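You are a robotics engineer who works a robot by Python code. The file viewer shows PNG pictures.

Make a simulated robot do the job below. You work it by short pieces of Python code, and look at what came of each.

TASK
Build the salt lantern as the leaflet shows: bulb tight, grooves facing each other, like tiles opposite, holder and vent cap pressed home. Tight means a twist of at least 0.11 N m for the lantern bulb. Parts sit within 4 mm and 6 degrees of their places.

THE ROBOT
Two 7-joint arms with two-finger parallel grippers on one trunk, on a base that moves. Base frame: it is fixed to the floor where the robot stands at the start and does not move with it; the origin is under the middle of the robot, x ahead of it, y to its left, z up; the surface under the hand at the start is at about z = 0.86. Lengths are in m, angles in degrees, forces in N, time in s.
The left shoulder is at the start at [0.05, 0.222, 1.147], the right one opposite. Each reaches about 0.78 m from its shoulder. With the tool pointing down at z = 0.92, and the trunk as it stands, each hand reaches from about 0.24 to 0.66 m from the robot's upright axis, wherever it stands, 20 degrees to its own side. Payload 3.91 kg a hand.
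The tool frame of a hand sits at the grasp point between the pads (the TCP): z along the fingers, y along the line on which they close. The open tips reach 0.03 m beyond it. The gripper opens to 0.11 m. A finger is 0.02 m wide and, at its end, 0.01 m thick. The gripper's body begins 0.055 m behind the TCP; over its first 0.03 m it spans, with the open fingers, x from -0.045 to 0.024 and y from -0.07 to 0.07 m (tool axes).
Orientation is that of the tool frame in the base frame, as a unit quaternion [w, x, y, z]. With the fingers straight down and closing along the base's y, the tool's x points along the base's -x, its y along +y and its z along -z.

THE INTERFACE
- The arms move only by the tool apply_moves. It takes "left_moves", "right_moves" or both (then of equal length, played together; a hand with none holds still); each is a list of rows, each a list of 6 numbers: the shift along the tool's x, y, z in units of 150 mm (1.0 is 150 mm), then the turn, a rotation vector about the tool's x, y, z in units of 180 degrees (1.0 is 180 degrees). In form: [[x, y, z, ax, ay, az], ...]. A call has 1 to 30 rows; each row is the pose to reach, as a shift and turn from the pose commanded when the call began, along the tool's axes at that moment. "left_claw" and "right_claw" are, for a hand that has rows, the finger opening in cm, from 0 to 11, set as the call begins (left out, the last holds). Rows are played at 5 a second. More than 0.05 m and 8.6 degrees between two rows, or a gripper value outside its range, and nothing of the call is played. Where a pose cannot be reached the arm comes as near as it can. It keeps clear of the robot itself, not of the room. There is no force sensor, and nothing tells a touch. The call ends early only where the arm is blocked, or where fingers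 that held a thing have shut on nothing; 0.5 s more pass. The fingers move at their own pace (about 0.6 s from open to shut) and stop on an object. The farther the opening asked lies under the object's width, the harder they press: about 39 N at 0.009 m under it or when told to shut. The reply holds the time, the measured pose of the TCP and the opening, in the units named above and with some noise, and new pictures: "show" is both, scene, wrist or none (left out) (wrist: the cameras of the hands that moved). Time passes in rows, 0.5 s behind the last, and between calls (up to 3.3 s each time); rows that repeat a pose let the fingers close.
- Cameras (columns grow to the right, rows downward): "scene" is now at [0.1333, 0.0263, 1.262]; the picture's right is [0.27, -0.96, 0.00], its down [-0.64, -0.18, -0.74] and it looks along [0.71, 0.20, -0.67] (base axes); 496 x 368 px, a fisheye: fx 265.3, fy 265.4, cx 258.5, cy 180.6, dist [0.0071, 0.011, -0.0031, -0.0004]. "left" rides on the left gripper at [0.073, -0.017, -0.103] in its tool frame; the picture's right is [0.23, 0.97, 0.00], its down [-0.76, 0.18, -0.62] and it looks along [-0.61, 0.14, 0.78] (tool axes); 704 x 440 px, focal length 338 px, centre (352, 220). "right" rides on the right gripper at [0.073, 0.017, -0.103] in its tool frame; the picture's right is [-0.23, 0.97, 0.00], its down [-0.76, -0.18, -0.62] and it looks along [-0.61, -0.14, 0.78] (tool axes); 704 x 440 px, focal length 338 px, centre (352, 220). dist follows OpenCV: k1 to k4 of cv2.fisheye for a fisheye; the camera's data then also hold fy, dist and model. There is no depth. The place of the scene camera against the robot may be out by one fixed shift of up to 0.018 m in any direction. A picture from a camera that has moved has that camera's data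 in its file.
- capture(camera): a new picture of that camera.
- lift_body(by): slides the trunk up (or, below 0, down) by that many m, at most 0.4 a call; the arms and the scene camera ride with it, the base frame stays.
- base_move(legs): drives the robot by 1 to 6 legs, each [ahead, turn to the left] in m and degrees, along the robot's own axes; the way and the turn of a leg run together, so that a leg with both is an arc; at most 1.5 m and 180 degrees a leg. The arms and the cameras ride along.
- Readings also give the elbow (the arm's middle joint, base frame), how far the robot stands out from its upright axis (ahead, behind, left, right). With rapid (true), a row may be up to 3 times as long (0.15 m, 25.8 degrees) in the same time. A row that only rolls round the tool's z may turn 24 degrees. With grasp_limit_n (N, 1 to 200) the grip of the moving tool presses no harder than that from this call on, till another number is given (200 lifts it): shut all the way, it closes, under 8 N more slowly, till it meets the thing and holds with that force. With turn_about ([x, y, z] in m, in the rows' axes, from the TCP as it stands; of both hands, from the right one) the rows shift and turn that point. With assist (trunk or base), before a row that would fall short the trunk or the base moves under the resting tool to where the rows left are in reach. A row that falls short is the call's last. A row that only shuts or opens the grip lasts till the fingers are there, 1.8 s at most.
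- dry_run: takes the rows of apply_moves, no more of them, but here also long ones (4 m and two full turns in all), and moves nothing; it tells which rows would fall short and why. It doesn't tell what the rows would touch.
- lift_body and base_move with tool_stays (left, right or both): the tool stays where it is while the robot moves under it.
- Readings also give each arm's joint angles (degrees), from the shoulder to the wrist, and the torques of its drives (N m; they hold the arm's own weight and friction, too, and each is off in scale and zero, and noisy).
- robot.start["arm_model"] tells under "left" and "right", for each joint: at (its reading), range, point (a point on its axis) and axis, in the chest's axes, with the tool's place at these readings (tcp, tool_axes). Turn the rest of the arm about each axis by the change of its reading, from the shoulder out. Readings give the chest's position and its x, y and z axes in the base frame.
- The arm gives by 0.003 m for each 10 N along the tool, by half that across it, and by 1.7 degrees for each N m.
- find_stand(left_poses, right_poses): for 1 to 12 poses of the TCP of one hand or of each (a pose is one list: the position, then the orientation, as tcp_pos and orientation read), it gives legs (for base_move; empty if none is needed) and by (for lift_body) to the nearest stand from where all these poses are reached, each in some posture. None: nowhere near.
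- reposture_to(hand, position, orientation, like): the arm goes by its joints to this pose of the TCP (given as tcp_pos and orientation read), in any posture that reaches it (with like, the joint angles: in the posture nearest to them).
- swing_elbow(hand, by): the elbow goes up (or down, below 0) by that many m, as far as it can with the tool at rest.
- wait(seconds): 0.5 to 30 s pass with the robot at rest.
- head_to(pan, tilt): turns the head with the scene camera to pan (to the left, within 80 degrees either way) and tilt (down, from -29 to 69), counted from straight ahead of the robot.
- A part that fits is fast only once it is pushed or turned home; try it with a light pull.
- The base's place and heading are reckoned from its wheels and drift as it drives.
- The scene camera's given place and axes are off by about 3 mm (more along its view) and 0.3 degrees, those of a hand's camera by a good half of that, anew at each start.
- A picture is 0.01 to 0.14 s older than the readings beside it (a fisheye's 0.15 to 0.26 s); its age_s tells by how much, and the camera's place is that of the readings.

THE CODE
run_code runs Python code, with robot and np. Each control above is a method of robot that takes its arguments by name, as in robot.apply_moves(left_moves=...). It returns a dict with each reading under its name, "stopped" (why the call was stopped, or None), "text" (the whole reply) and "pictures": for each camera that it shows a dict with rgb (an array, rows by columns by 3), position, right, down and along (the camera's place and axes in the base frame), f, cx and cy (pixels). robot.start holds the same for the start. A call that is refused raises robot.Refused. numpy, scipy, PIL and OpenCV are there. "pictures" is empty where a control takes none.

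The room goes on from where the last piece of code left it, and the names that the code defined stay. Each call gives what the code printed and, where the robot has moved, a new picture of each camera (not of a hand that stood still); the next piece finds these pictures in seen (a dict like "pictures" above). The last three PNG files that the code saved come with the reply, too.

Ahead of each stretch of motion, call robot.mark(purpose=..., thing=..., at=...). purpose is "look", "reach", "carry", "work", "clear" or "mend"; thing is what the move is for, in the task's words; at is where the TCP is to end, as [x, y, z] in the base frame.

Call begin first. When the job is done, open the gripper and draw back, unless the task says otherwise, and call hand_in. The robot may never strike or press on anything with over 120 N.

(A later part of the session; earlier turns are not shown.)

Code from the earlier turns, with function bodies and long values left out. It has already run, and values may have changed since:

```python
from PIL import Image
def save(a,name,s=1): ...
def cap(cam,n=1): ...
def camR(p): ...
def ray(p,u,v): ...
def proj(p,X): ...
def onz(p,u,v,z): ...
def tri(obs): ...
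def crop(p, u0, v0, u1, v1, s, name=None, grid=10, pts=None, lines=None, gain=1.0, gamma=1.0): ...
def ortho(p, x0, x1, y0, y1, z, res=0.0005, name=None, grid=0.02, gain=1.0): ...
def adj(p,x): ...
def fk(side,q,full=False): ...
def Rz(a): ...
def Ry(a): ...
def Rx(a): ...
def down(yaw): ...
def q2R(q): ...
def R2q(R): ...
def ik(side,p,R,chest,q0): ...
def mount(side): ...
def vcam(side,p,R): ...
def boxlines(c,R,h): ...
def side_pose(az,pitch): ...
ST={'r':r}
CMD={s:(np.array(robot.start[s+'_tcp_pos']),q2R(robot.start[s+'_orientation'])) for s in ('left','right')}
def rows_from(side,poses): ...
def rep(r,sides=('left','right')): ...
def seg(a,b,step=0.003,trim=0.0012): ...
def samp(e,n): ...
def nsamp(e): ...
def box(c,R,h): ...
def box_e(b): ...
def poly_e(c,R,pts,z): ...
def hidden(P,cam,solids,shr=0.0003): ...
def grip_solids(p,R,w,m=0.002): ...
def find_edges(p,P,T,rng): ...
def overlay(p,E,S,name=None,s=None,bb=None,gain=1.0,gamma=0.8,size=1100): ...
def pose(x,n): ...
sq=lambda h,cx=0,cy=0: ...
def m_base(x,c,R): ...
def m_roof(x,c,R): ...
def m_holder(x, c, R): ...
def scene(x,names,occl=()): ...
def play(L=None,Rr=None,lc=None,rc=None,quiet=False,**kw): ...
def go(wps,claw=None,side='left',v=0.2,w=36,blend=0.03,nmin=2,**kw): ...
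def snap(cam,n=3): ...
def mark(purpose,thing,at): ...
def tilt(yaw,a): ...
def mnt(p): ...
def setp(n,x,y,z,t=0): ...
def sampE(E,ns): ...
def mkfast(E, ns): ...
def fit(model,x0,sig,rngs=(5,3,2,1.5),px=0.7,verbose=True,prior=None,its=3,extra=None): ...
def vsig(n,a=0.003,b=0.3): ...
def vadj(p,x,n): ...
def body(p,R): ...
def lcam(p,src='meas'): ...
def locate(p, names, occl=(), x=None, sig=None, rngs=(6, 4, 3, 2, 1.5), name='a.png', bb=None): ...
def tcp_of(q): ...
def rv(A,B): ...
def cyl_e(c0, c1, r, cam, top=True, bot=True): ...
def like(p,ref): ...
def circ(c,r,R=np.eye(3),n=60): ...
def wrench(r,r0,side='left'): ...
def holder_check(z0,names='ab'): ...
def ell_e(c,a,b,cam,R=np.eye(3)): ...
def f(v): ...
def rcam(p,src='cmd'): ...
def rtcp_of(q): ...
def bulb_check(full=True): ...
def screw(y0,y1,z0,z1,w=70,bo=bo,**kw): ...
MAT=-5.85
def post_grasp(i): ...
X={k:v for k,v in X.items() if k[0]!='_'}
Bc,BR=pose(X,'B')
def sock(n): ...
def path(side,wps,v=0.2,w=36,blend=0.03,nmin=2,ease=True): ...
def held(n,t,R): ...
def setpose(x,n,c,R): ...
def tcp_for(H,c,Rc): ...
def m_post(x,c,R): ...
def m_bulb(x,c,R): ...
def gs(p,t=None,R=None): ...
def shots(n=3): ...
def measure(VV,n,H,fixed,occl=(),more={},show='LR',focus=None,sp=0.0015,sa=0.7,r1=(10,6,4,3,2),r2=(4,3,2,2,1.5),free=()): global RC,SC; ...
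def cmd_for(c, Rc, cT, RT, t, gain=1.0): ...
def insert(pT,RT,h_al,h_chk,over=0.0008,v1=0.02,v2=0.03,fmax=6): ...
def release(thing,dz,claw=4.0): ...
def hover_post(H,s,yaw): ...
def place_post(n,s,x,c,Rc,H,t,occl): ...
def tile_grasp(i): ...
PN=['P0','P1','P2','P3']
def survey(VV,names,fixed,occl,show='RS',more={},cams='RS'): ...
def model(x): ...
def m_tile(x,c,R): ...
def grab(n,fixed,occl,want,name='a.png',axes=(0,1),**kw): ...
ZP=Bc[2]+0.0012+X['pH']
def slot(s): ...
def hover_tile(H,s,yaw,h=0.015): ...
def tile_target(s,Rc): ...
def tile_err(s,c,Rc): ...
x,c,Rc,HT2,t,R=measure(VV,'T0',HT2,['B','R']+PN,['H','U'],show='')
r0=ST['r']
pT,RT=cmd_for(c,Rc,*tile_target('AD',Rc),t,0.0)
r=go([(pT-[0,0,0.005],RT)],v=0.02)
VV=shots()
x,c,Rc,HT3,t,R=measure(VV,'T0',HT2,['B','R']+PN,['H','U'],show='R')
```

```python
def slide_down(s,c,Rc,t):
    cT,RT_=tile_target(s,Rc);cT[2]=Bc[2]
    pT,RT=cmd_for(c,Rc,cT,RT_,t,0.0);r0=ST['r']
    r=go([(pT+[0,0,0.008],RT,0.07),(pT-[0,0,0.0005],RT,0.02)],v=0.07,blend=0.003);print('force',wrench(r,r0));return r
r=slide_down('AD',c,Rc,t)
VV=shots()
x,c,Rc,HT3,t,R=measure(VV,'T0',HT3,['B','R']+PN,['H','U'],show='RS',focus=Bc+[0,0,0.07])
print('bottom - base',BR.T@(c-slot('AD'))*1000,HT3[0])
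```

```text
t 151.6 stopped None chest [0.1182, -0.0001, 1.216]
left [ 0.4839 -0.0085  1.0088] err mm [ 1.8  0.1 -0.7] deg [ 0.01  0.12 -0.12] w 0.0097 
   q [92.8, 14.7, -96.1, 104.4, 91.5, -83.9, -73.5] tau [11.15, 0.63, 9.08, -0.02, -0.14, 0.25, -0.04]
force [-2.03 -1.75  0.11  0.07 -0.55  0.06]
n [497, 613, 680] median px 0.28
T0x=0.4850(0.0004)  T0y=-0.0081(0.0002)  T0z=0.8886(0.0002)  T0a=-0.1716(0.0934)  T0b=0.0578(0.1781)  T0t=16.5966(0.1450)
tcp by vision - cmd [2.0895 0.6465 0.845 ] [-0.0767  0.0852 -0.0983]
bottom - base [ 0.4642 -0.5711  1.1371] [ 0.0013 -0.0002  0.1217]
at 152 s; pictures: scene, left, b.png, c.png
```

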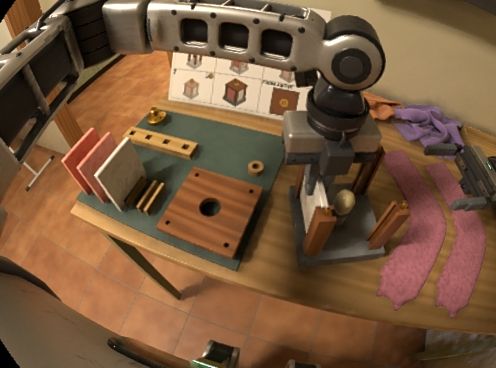

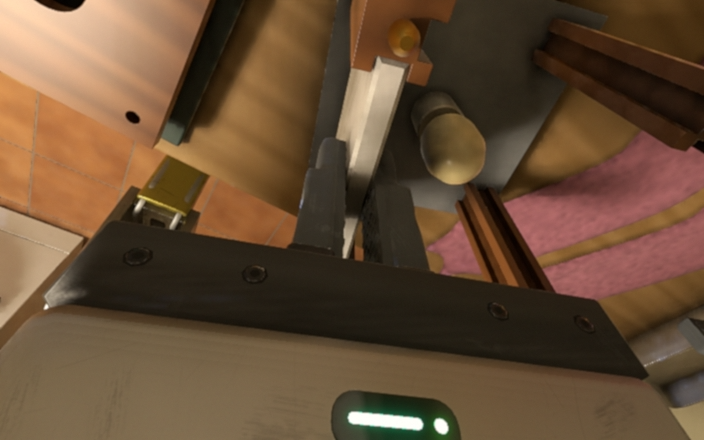

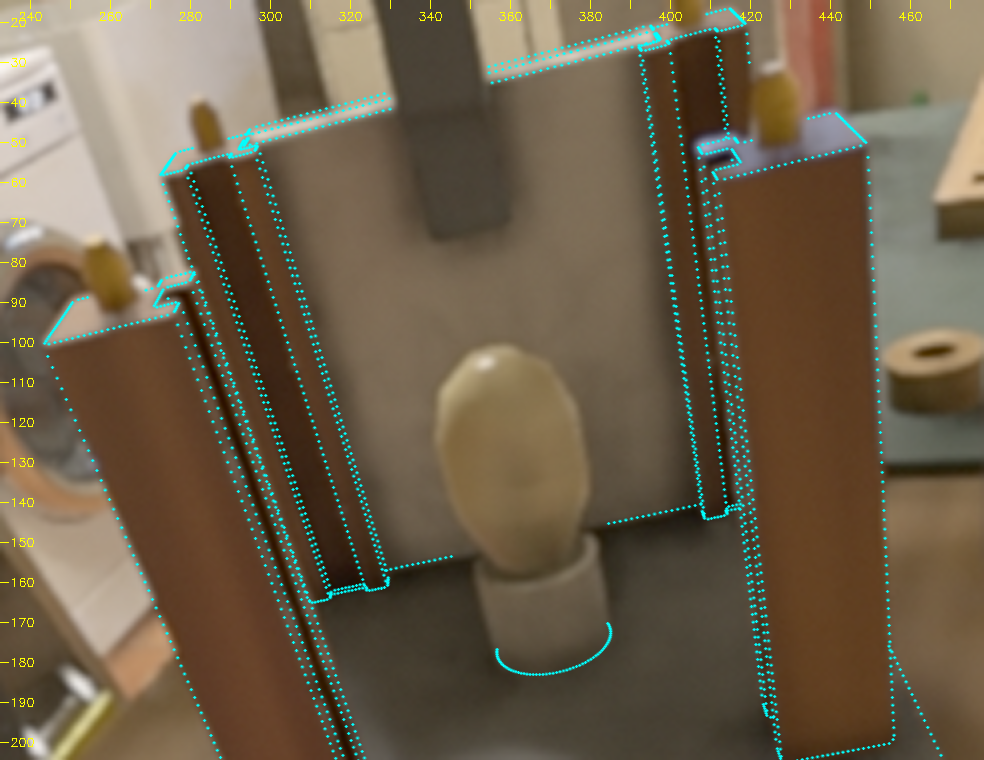

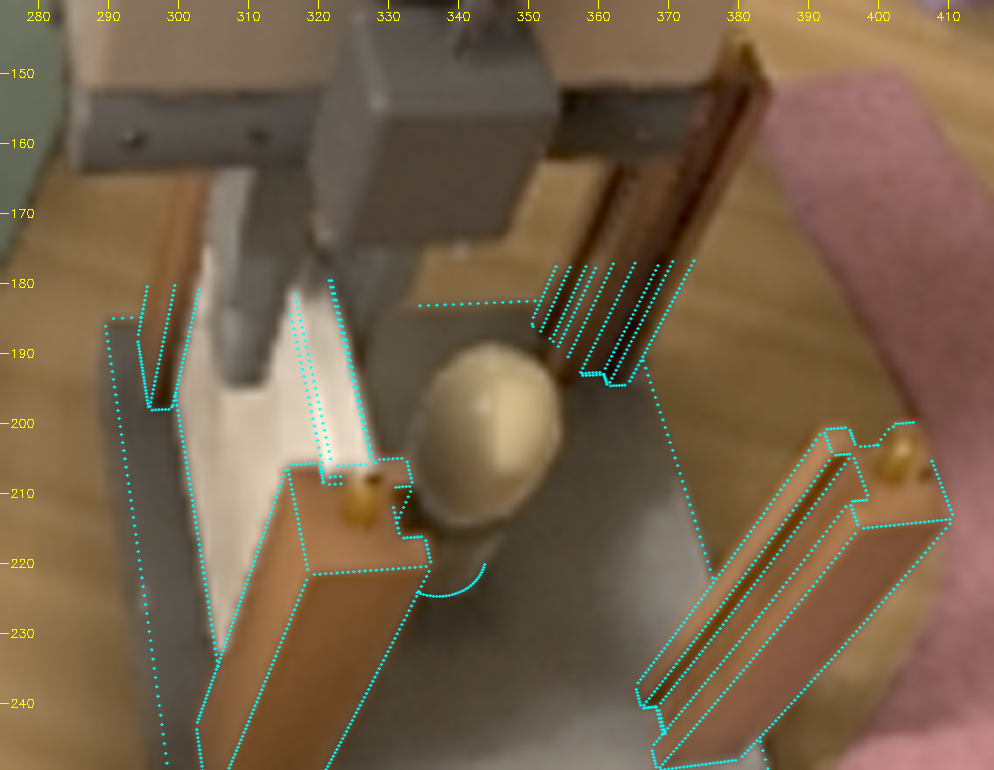

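```python
r0=ST['r'];p_,R_=CMD['left']
r=play(L=[(p_-[0,0,0.0015],R_)],quiet=True);print(wrench(r,r0))
release('first white tile',0.0,claw=3.2)
setpose(X,'T0',slot('AD'),BR)
pt=tile_grasp(1);Rt=down(MAT-180);p_,R_=CMD['left']
mark('reach','second white tile',pt)
r=go([(p_+[0,0,0.065],R_,0.12),(pt+[0,0,0.06],Rt),(pt-[0.0025,0.0005,0],Rt,0.1)],v=0.22,w=42,blend=0.025)
VV=shots(4)
x=survey(VV,PN+['T0'],['B','R'],['H','U'],more={'Bx':.001,'By':.001,'Bt':.5},show='R')
HT=grab('T1',['R','T2','T3'],[],tile_grasp(1),name='b.png')
```

```text
[-0.61  0.24 -1.39  0.08 -0.12  0.09]
t 156.3 stopped None chest [0.118, 0.0009, 1.2151]
left [0.4664 0.349  0.9856] err mm [ 0.7 -0.1 -0.4] deg [0.12 0.11 0.23] w 0.0316 
   q [88.5, 81.6, -96.4, 120.3, 85.8, -83.4, -146.7] tau [5.55, 0.09, 7.0, 0.81, -0.02, 0.08, -0.01]
n [632, 939] median px 0.23
Bx=0.5008(0.0003)  By=-0.0627(0.0003)  Bt=16.7982(0.1909)  P0x=0.5398(0.0003)  P0y=0.0089(0.0003)  P0z=0.8888(0.0003)  P0a=-0.0535(0.1796)  P0b=0.2698(0.1899)  P0t=106.7513(0.5478)  P1x=0.5731(0.0002)  P1y=-0.1015(0.0003)  P1z=0.8889(0.0002)  P1a=-0.1847(0.1773)  P1b=-0.0741(0.1288)  P1t=17.4744(0.4510)  P2x=0.4626(0.0003)  P2y=-0.1353(0.0003)  P2z=0.8890(0.0002)  P2a=0.1840(0.1784)  P2b=0.1248(0.1500)  P2t=-72.2415(0.4490)  P3x=0.4289(0.0003)  P3y=-0.0247(0.0002)  P3z=0.8884(0.0003)  P3a=0.1114(0.1660)  P3b=0.2542(0.1631)  P3t=-163.1487(0.5328)  T0x=0.4843(0.0003)  T0y=-0.0081(0.0003)  T0z=0.8874(0.0002)  T0a=-0.1617(0.1511)  T0b=-0.1657(0.1661)  T0t=17.1457(0.2664)
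P0 D foot [ 0.  -0.1  1.3] top [  0.6  -0.2 119.8] rot [-0.1  0.3 -0.1]
P1 C foot [-0.   0.4  1.4] top [ -0.1   0.8 119.9] rot [-0.2 -0.1  0.6]
P2 B foot [ 0.2 -0.   1.6] top [  0.3  -0.5 120.1] rot [0.2 0.1 0.9]
P3 A foot [-0.  -0.1  0.9] top [  0.4  -0.5 119.4] rot [0.1 0.3 0. ]
T0 [-0.1 57.6 -0.1] [-0.2 -0.2  0.3]
cam corr mm/deg [ 2.7101  0.4378  0.849  -0.2082 -0.1011 -0.1193]
before: tcp by vision - cmd [3.0096 0.5142 0.7228] [0.2456 0.3348 0.2641] trim [-0.5013  0.0665  0.7257]
t 156.9 stopped None chest [0.1179, 0.0009, 1.215]
left [0.4664 0.349  0.9855] err mm [ 0.7 -0.1 -0.5] deg [0.12 0.11 0.23] w 0.0094 
   q [88.5, 81.6, -96.4, 120.3, 85.8, -83.4, -146.7] tau [6.0, 0.34, 7.34, 0.77, 0.06, 0.01, -0.06]
cam corr mm/deg [ 2.7248  0.4355  0.8321 -0.2019 -0.1239 -0.1026]
held [0.0002 0.0006 0.1207]
at 157 s; pictures: scene, left, a.png, b.png
```

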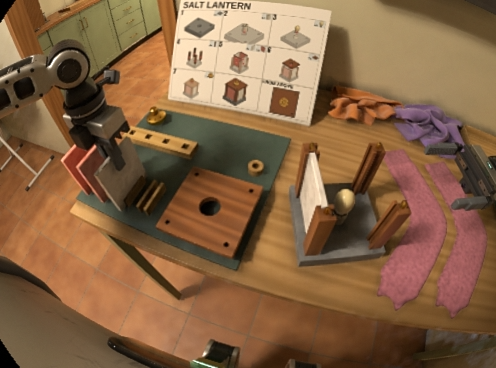

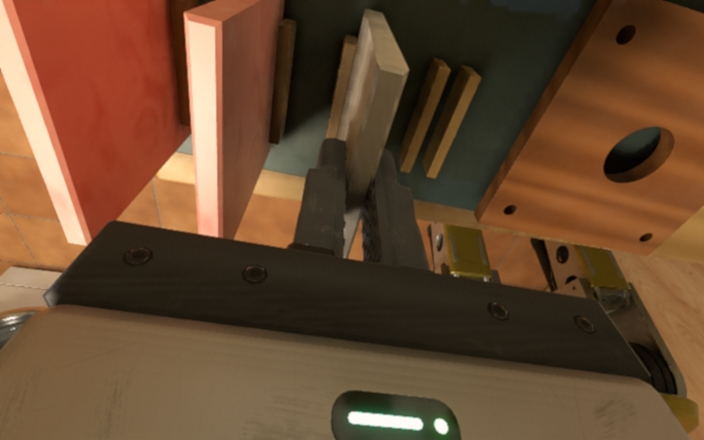

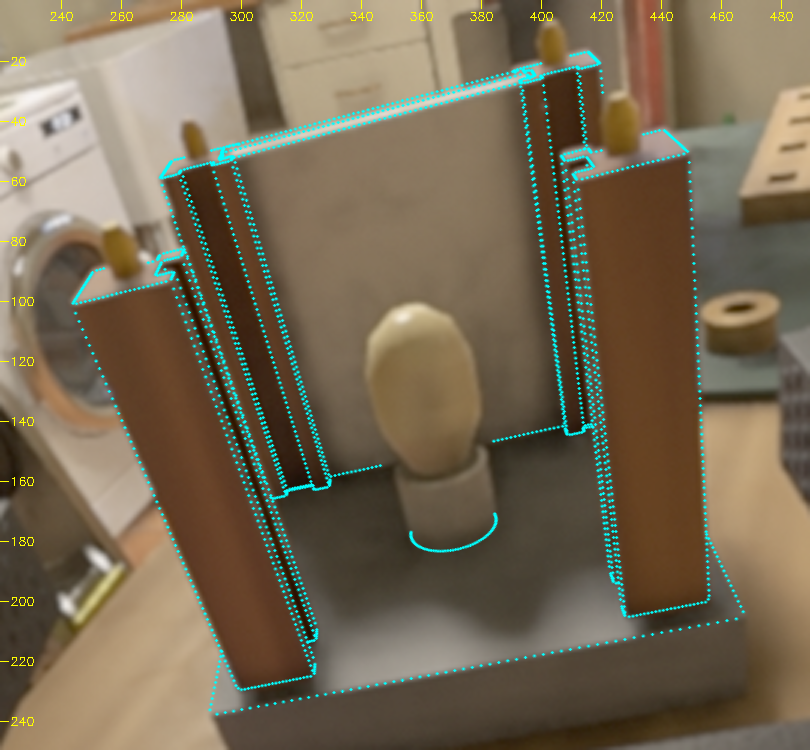

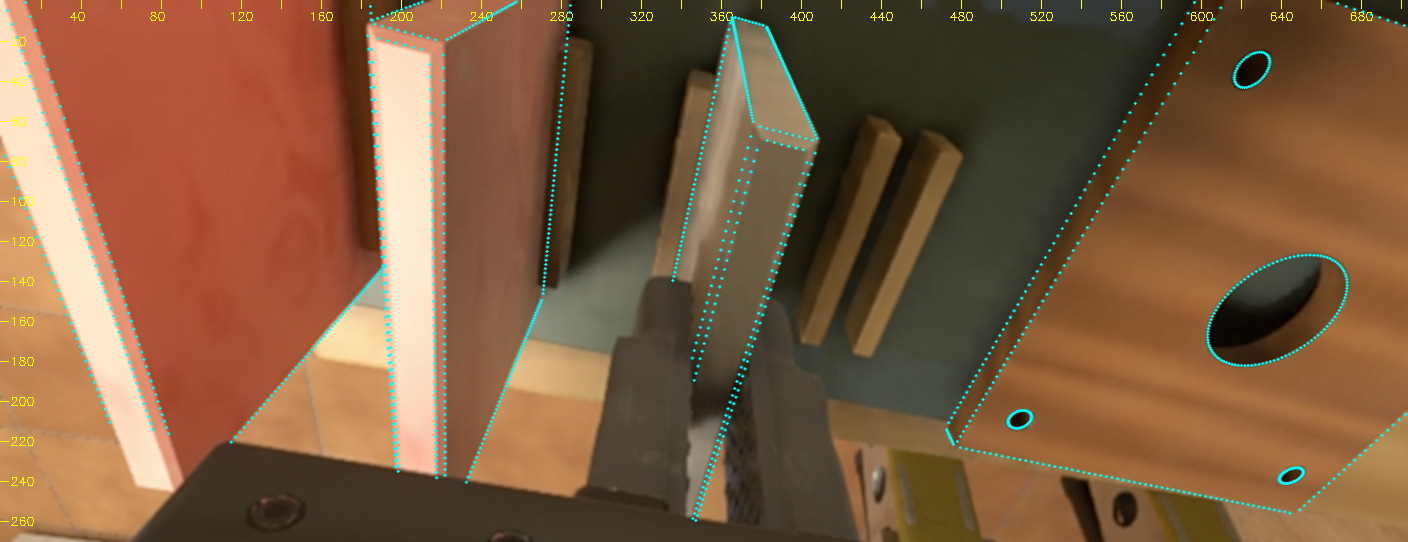

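```python
HT=(HT[0]+[0,0,0.0015],HT[1])
pd_,Rd=hover_tile(HT,'BC',X['Bt']-180,0.0045);p_,R_=CMD['left']
mark('carry','second white tile',pd_-[0,0,0.124])
r=go([(p_+[0,0,0.025],R_,0.06),(p_+[0,0,0.08],R_,0.15),(np.array([0.48,0.12,pd_[2]+0.03]),down(-173)),(pd_+[0,0,0.03],Rd,0.17),(pd_,Rd,0.04)],v=0.2,w=42,blend=0.025)
FIX=['B','R']+PN+['T0']
def line_up(n,s,H,show='LRS',tol=0.0006):
    x,c,Rc,H,t,R=measure(shots(),n,H,FIX,['H','U'],show=show);e=tile_err(s,c,Rc)
    if np.abs(e[:2]).max()>tol or e[2]>0.005:
        assert np.abs(e[:2]).max()<0.005 and 0.002<e[2]<0.012
        rr=np.abs(rv(Rc,tile_target(s,Rc)[1])).max()
        pT,RT=cmd_for(c,Rc,*tile_target(s,Rc),t,0.7 if rr>0.35 else 0.0)
        go([(pT+[0,0,0.003],RT)],v=0.03,quiet=True)
        x,c,Rc,H,t,R=measure(shots(),n,H,FIX,['H','U'],show=show);e=tile_err(s,c,Rc)
    print(H[0]);return c,Rc,H,t
c,Rc,HT2,t=line_up('T1','BC',HT)
```

```text
t 162.6 stopped None chest [0.1188, -0.0, 1.2171]
left [ 0.5169 -0.1192  1.133 ] err mm [ 0.2  0.1 -0.8] deg [-0.02  0.11 -0.29] w 0.0095 
   q [107.0, -8.0, -89.9, 71.5, 106.8, -93.2, -83.4] tau [11.93, 4.16, 8.34, -0.98, 0.03, 0.03, 0.0]
n [479, 523, 989] median px 0.29
T1x=0.5167(0.0002)  T1y=-0.1171(0.0001)  T1z=1.0131(0.0002)  T1a=0.0871(0.0798)  T1b=-0.3597(0.1086)  T1t=16.3188(0.1137)
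tcp by vision - cmd [-0.3402  2.4872  2.0228] [-0.0579 -0.079  -0.1294]
lower edge - mouth [-0.8072  1.6976  7.8736] rot (base axes) [-0.0192 -0.3696 -0.5207]
n [468, 489, 986] median px 0.28
T1x=0.5190(0.0001)  T1y=-0.1190(0.0001)  T1z=1.0079(0.0002)  T1a=0.0760(0.0792)  T1b=-0.2827(0.1051)  T1t=16.9912(0.1129)
tcp by vision - cmd [0.2732 1.8953 1.6248] [-0.0203 -0.2366  0.0385]
lower edge - mouth [ 0.8538 -0.818   2.7143] rot (base axes) [-0.0096 -0.2926  0.1516]
[0.0002 0.0002 0.1227]
at 163 s; pictures: scene, left, a.png, b.png, c.png
```

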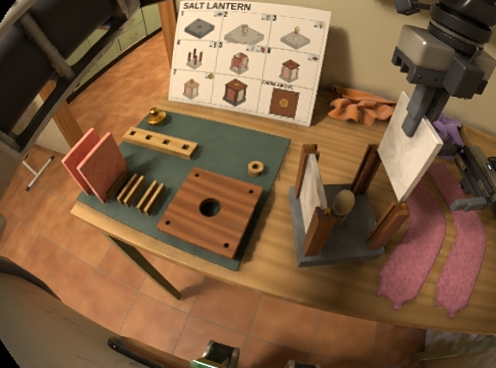

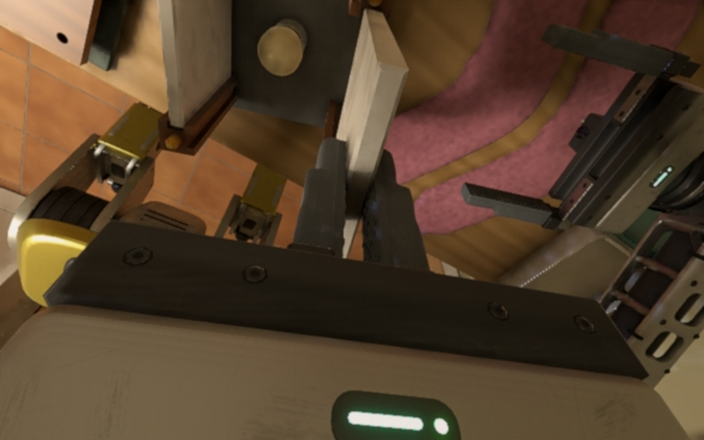

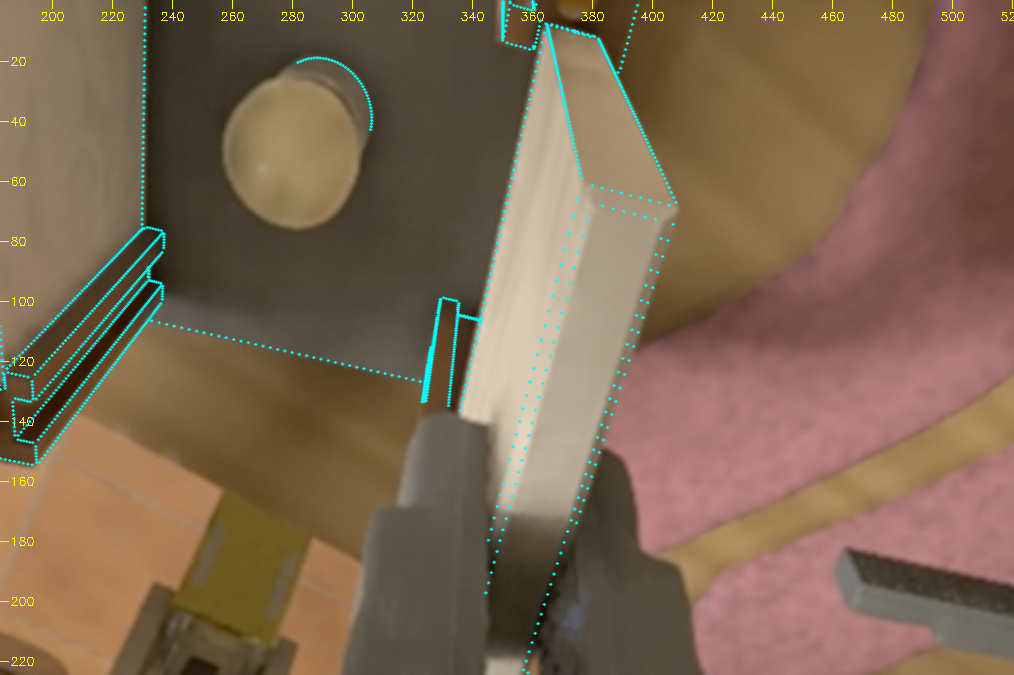

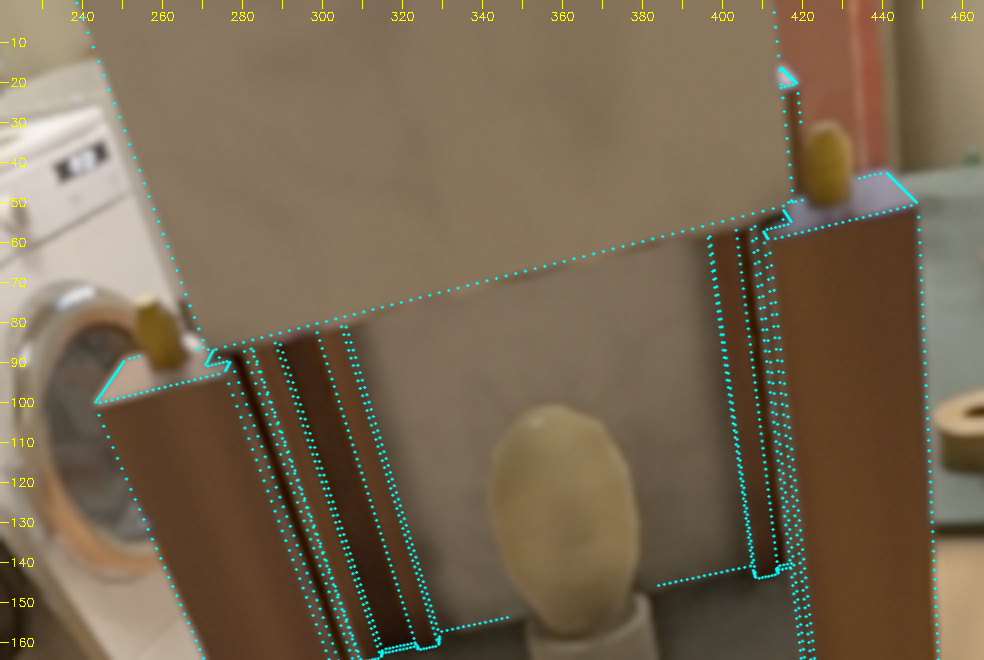

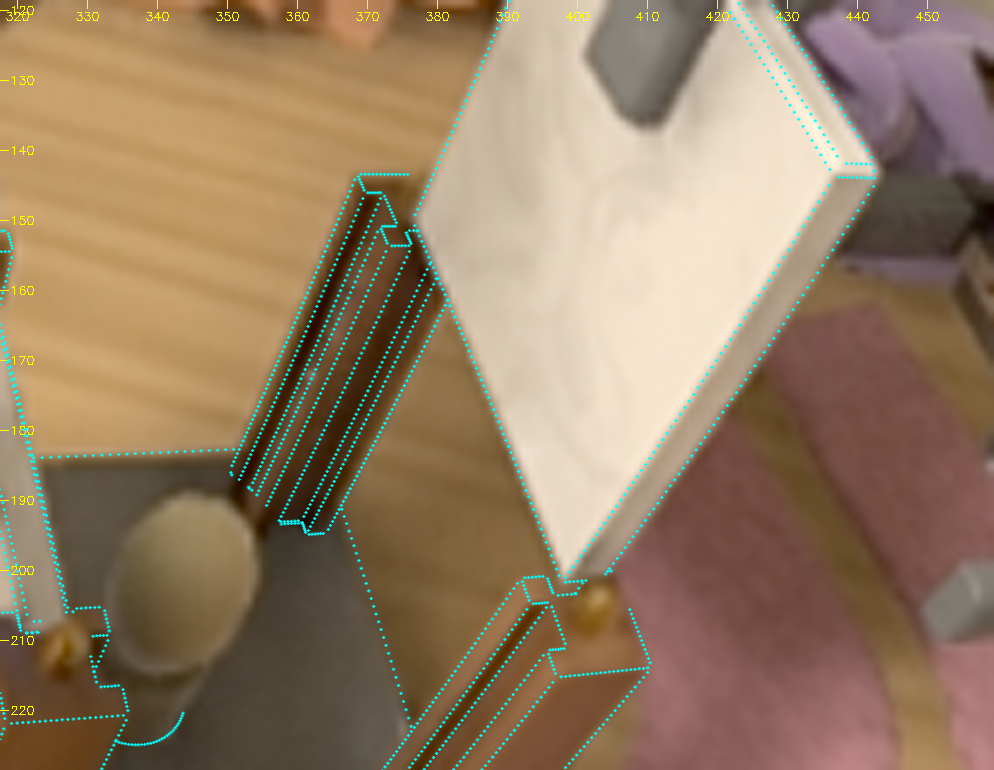

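```python
def enter(n,s,c,Rc,H,t):
    r0=ST['r'];pT,RT=cmd_for(c,Rc,*tile_target(s,Rc),t,0.0)
    h=CMD['left'][0][2]-pT[2]
    r=play(L=[(pT+[0,0,z],RT) for z in (h,h-0.001,-0.002,-0.0055)],quiet=True);f=wrench(r,r0);print('force',f)
    x,c,Rc,H2,t,R=measure(shots(),n,H,FIX,['H','U'],show='R');e=tile_err(s,c,Rc)
    if e[2]>-0.0035 or f[2]<-5: print('NOT IN');return False,c,Rc,H2,t
    cT,RT_=tile_target(s,Rc);cT[2]=Bc[2]
    pT,RT=cmd_for(c,Rc,cT,RT_,t,0.0)
    r=go([(pT+[0,0,0.008],RT,0.07),(pT-[0,0,0.0015],RT,0.02)],v=0.07,blend=0.003);print('force',wrench(r,r0))
    x,c,Rc,H2,t,R=measure(shots(),n,H,FIX,['H','U'],show='R',focus=Bc+[0,0,0.07]);e=BR.T@(c-slot(s));print('bottom - base',e*1000)
    return (not r['stopped']) and e[2]<0.0025,c,Rc,H2,t
ok,c,Rc,HT3,t=enter('T1','BC',c,Rc,HT2,t);print(ok)
```

```text
force [-0.16  0.84  0.26 -0.17 -0.03 -0.08]
n [464, 471, 975] median px 0.28
T1x=0.5176(0.0002)  T1y=-0.1182(0.0001)  T1z=1.0001(0.0002)  T1a=0.0968(0.0830)  T1b=-0.3340(0.1038)  T1t=16.9319(0.1117)
tcp by vision - cmd [-0.0134  2.1999  2.1869] [ 0.0086 -0.2514  0.0347]
lower edge - mouth [-0.1954  0.3669 -5.1369] rot (base axes) [-0.0044 -0.3477  0.0924]
t 167.0 stopped None chest [0.1183, 0.0002, 1.2157]
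left [ 0.5177 -0.1195  1.0077] err mm [-0.1  0.8  1. ] deg [ 0.39 -0.09 -0.3 ] w 0.0095 
   q [94.9, -8.5, -99.4, 74.3, 97.6, -81.9, -81.1] tau [10.29, 1.17, 7.45, -0.18, -0.07, 0.35, -0.02]
force [-1.43 -2.41 -3.42  0.14 -0.38 -0.02]
n [242, 367, 801] median px 0.28
T1x=0.5181(0.0005)  T1y=-0.1187(0.0010)  T1z=0.8829(0.0001)  T1a=0.1118(0.4776)  T1b=-0.2964(0.2414)  T1t=16.1512(0.1751)
tcp by vision - cmd [ 0.0349  1.2316 -3.8296] [ 0.0281 -0.2733 -0.4145]
bottom - base [ 0.0682 -0.2684 -4.6201]
True
at 167 s; pictures: scene, right, left, b.png
```

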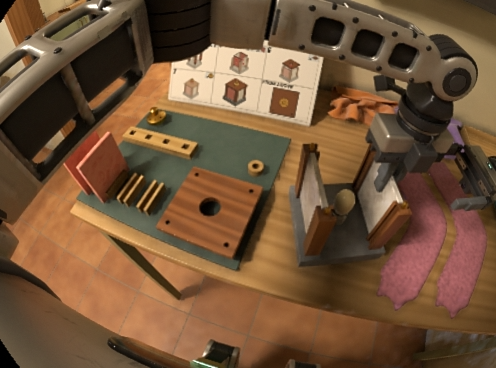

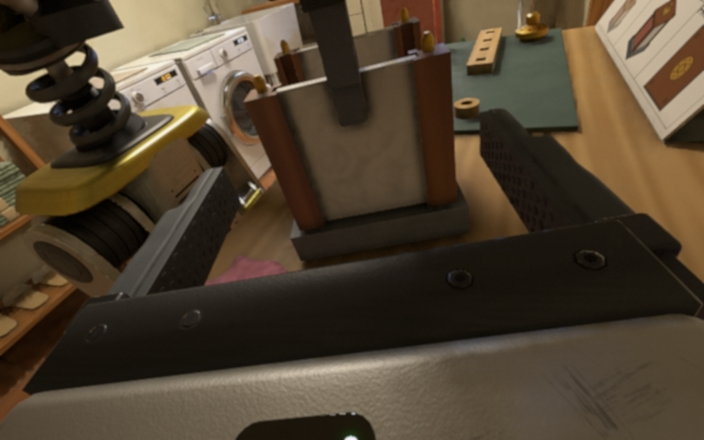

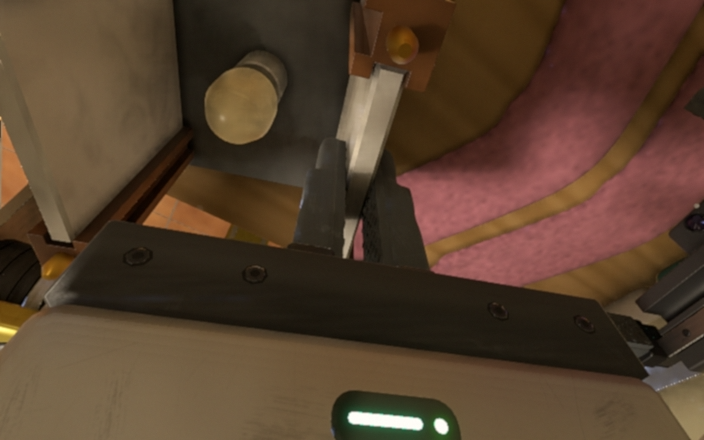

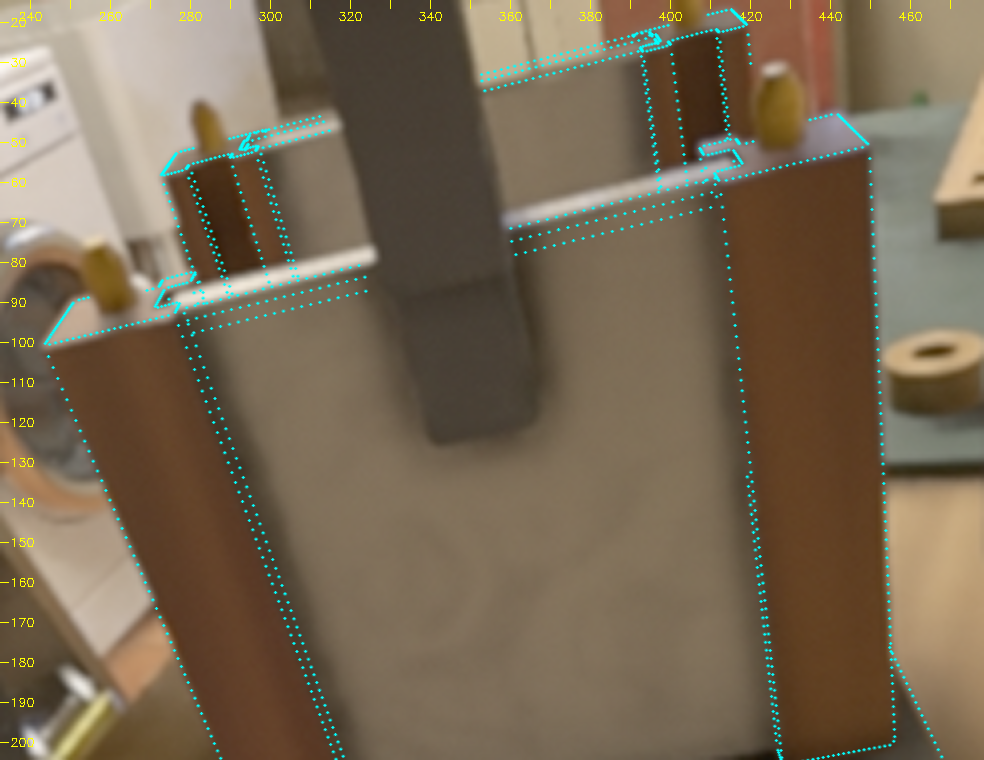

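```python
release('second white tile',0.001,claw=3.2)
setpose(X,'T1',slot('BC'),BR);FIX.append('T1')
pt=tile_grasp(2);Rt=down(MAT-180);p_,R_=CMD['left']
mark('reach','first pink tile',pt)
r=go([(p_+[0,0,0.068],R_,0.12),(pt+[0,0,0.07],Rt),(pt-[0.002,0.0005,0],Rt,0.1)],v=0.23,w=42,blend=0.025)
VV=shots(4)
x=survey(VV,PN+['T0','T1'],['B','R'],['H','U'],show='R')
HT=grab('T2',['R','T3'],[],tile_grasp(2),name='b.png')
```

```text
t 172.0 stopped None chest [0.1186, -0.0, 1.2155]
left [0.4737 0.4049 0.9854] err mm [ 1.7  1.3 -0.6] deg [ 0.1  -0.23  0.01] w 0.0316 
   q [93.9, 86.0, -102.0, 113.1, 86.9, -82.4, -158.6] tau [5.32, -0.27, 7.48, 0.87, -0.02, 0.06, 0.0]
P0 D foot [ 0.1 -0.   1.2] top [  0.3  -0.1 119.7] rot [ 0.   0.1 -0.1]
P1 C foot [0.  0.1 1.3] top [  0.3   0.1 119.8] rot [-0.1  0.1 -1.3]
P2 B foot [0.2 0.1 1.3] top [  0.2  -0.4 119.8] rot [0.2 0.1 0.6]
P3 A foot [ 0.2 -0.1  0.8] top [  0.5  -0.5 119.3] rot [ 0.1  0.2 -0.1]
T0 [-0.1 57.6 -0.3] [-0.1 -0.2  0.4]
T1 [  0.  -58.4  -0.1] [-0.5 -0.2  0.3]
cam corr mm/deg [ 2.1853 -0.7398  0.3473 -0.217  -0.1631  0.0634]
before: tcp by vision - cmd [3.4115 0.8304 0.0306] [ 0.1631 -0.0083 -0.1461] trim [-1.3693  0.4762  0.0295]
t 172.5 stopped None chest [0.1185, -0.0, 1.2155]
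left [0.4735 0.4048 0.9854] err mm [ 1.5  1.2 -0.6] deg [ 0.1  -0.23  0.01] w 0.0098 
   q [93.9, 86.0, -102.0, 113.1, 86.9, -82.3, -158.6] tau [5.63, -1.07, 7.77, 0.51, 0.02, -0.01, -0.07]
cam corr mm/deg [ 2.1432 -0.4004 -0.1082 -0.2181 -0.059   0.1405]
held [-0.0012  0.0005  0.1202]
at 173 s; pictures: scene, left, a.png, b.png
```

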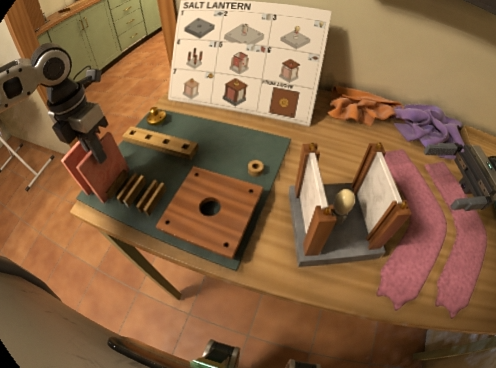

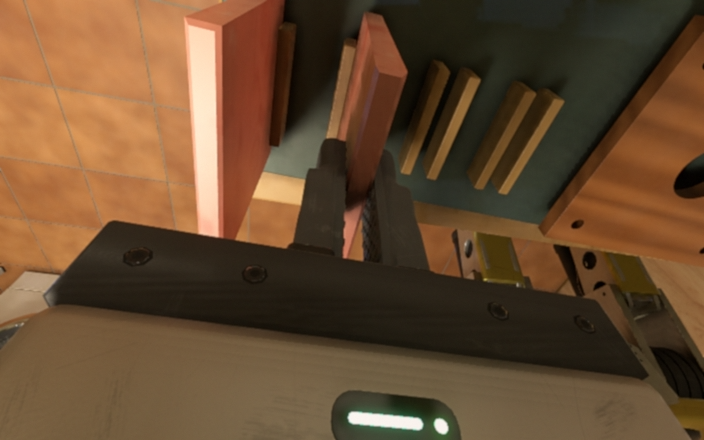

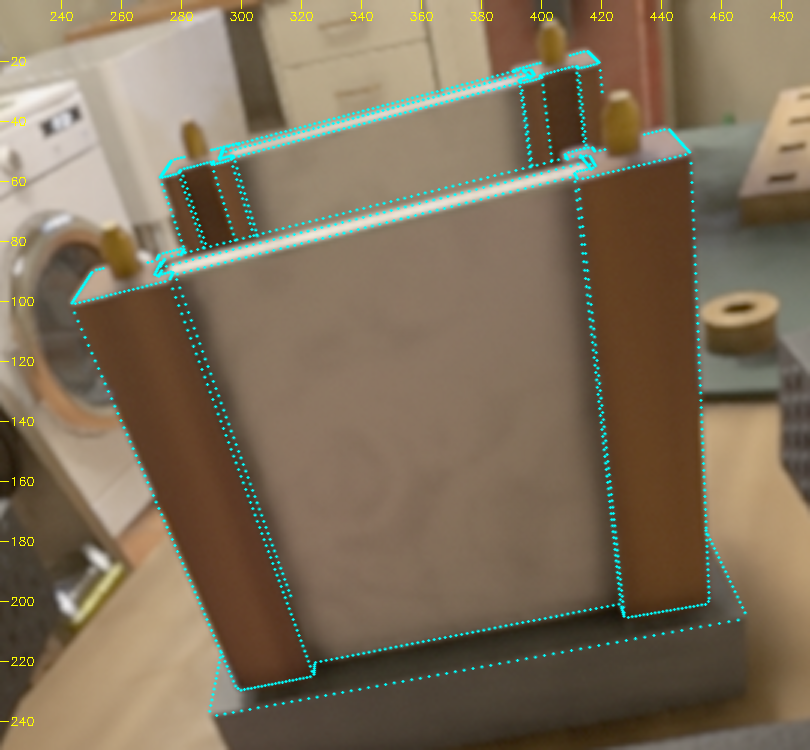

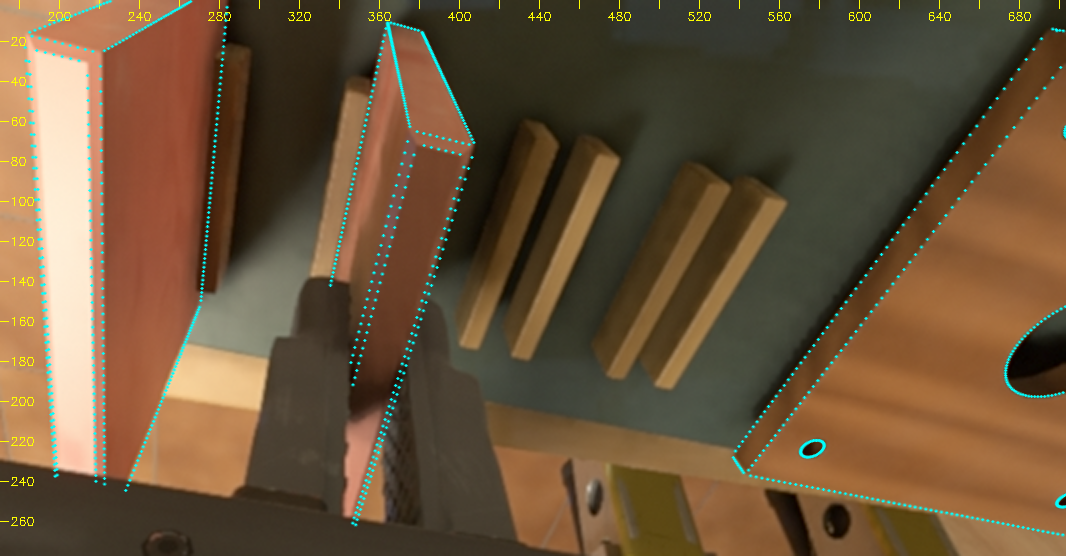

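```python
HT=(HT[0]+[0,0,0.002],HT[1])
pd_,Rd=hover_tile(HT,'CD',X['Bt']-90,0.004);p_,R_=CMD['left'];pd_-=[0,0.0008,0]
mark('carry','first pink tile',pd_-[0,0,0.124])
r=go([(p_+[0,0,0.025],R_,0.06),(p_+[0,-0.005,0.08],R_,0.15),(np.array([0.525,0.14,pd_[2]+0.03]),down(-118)),(pd_+[0,0,0.03],Rd,0.17),(pd_,Rd,0.04)],v=0.2,w=42,blend=0.025)
c,Rc,HT2,t=line_up('T2','CD',HT)
```

```text
t 177.7 stopped None chest [0.1187, -0.0, 1.2155]
left [ 0.5562 -0.0465  1.1339] err mm [1.  0.3 0.5] deg [-0.12  0.23 -0.17] w 0.0098 
   q [113.0, 3.6, -100.2, 77.2, 114.4, -87.2, -2.2] tau [12.07, 2.46, 7.88, -1.84, 0.05, -0.04, -0.03]
n [453, 441, 1064] median px 0.25
T2x=0.5556(0.0001)  T2y=-0.0461(0.0002)  T2z=1.0119(0.0002)  T2a=-0.0460(0.1095)  T2b=0.1903(0.0899)  T2t=106.6610(0.1178)
tcp by vision - cmd [ 0.2808  1.911  -0.0777] [-0.1293  0.1456 -0.0035]
lower edge - mouth [-0.8853  0.4817  6.6986] rot (base axes) [ 0.0108  0.1954 -0.1785]
n [452, 428, 1071] median px 0.26
T2x=0.5561(0.0001)  T2y=-0.0476(0.0002)  T2z=1.0087(0.0002)  T2a=-0.0371(0.1130)  T2b=0.1914(0.0903)  T2t=106.7085(0.1175)
tcp by vision - cmd [-0.1635  0.5157  0.0609] [-0.1165  0.1192 -0.0377]
lower edge - mouth [-0.8047 -1.0967  3.4317] rot (base axes) [ 0.0198  0.194  -0.131 ]
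[-0.001   0.0001  0.1211]
at 178 s; pictures: scene, left, a.png, b.png, c.png
```

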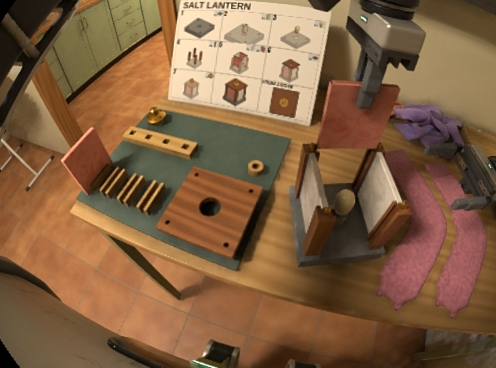

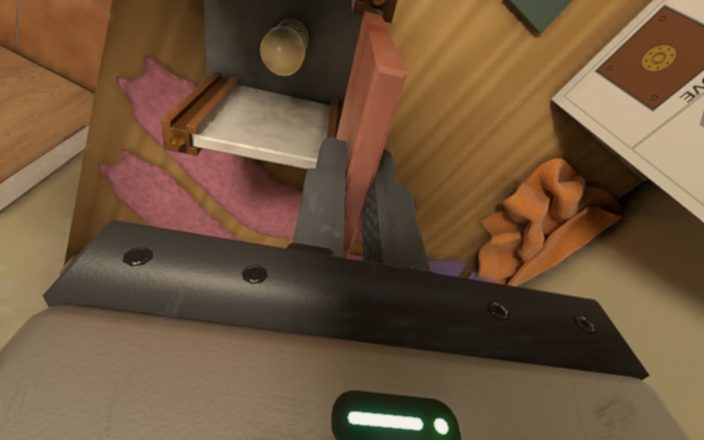

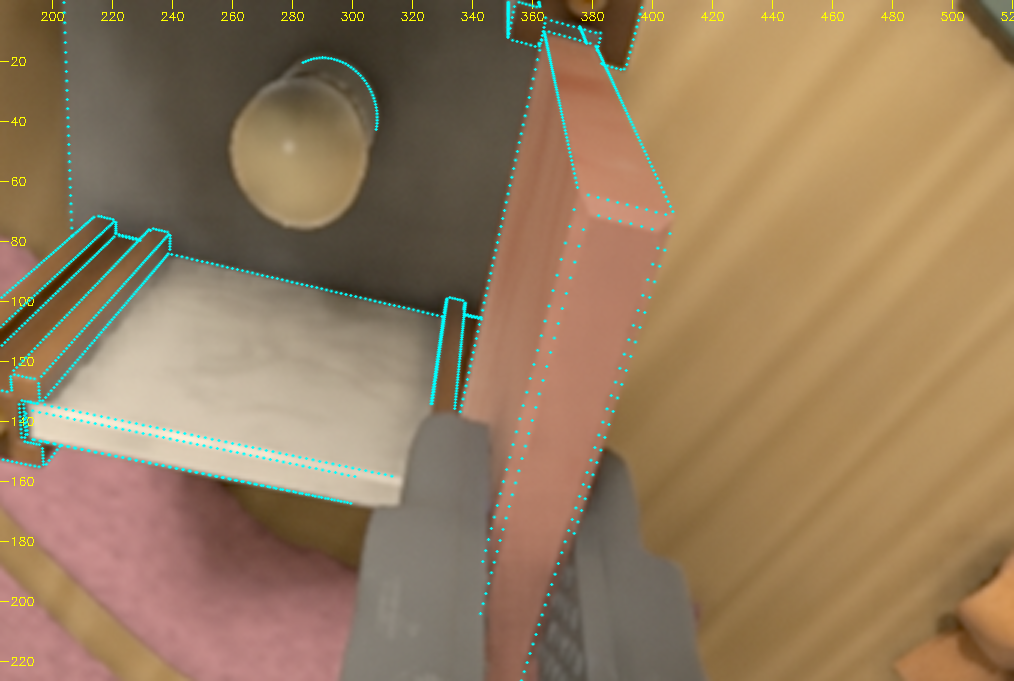

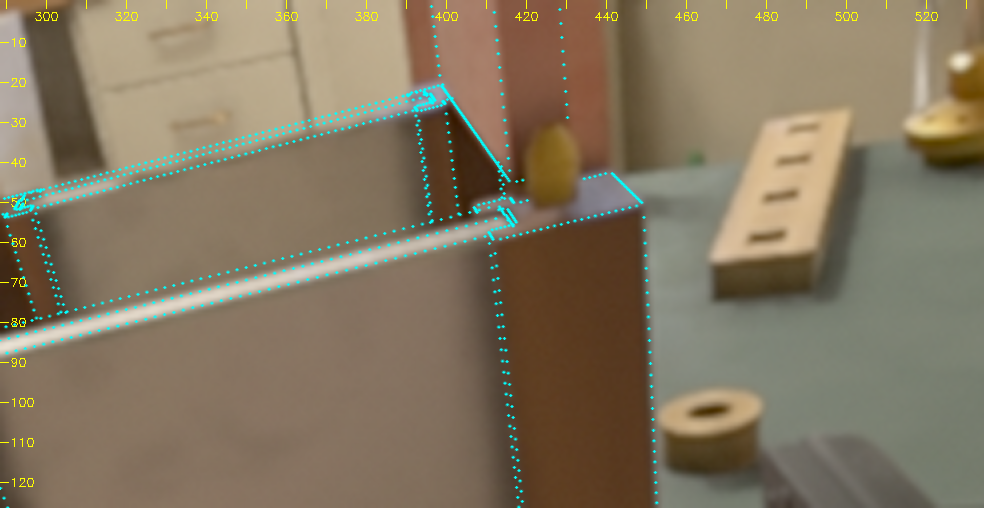

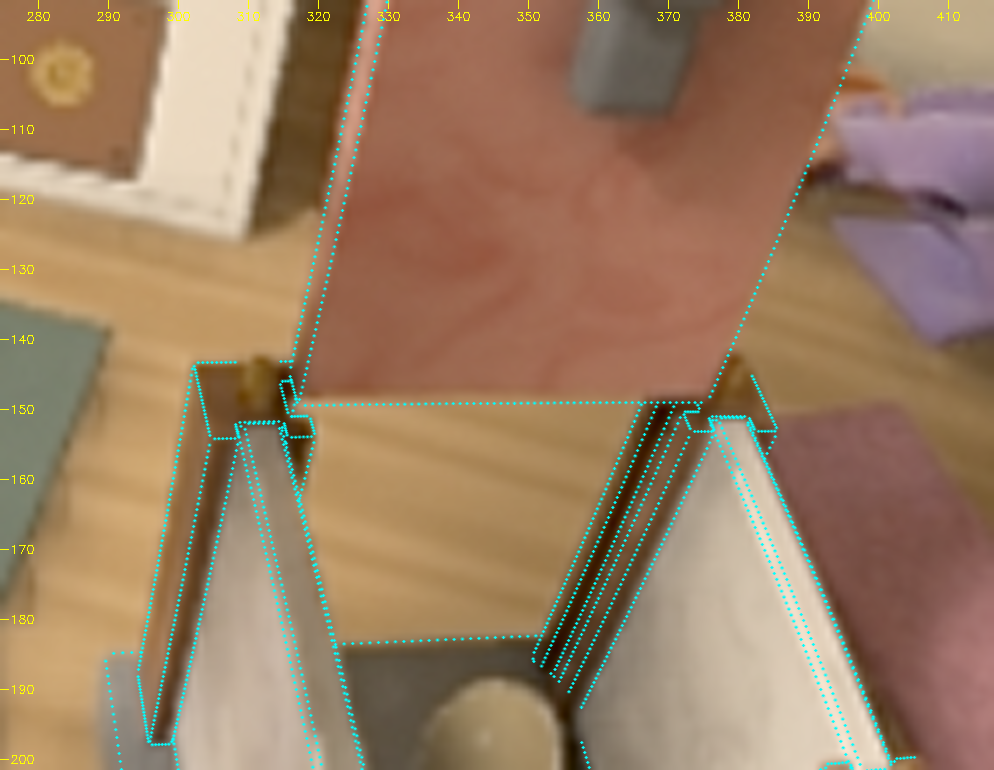

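```python
VV=shots(5)
x,c,Rc,HT2,t,R=measure(VV,'T2',(HT2[0]+[0,0,0.0005],HT2[1]),['B','R']+PN,['H','U','T0','T1'],show='',r2=(2,2,1.5,1.5));e=tile_err('CD',c,Rc);print(HT2[0])
E,S=scene(x,['T2']+PN,['T0','T1'])
a=crop(VV['L'],340,0,400,40,12,gamma=0.7);b=overlay(vadj(VV['L'],x,'L'),E,S,bb=[340,0,400,40],s=12,gamma=0.7)
Image.fromarray(np.hstack([a,b])).save('a.png')
overlay(vadj(VV['S'],x,'S'),E,S,'b.png',bb=[295,125,395,170],s=14,gamma=0.7)
```

```text
n [362, 314, 859] median px 0.23
T2x=0.5562(0.0001)  T2y=-0.0477(0.0002)  T2z=1.0085(0.0003)  T2a=-0.1199(0.1178)  T2b=0.1653(0.0910)  T2t=106.6304(0.1194)
tcp by vision - cmd [-0.1738  0.6792 -0.2583] [-0.2324  0.0981 -0.0926]
lower edge - mouth [-0.7806 -1.2138  3.2494] rot (base axes) [-0.0673  0.1928 -0.2091]
[-0.001   0.0001  0.121 ]
at 178 s; pictures: a.png, b.png
```

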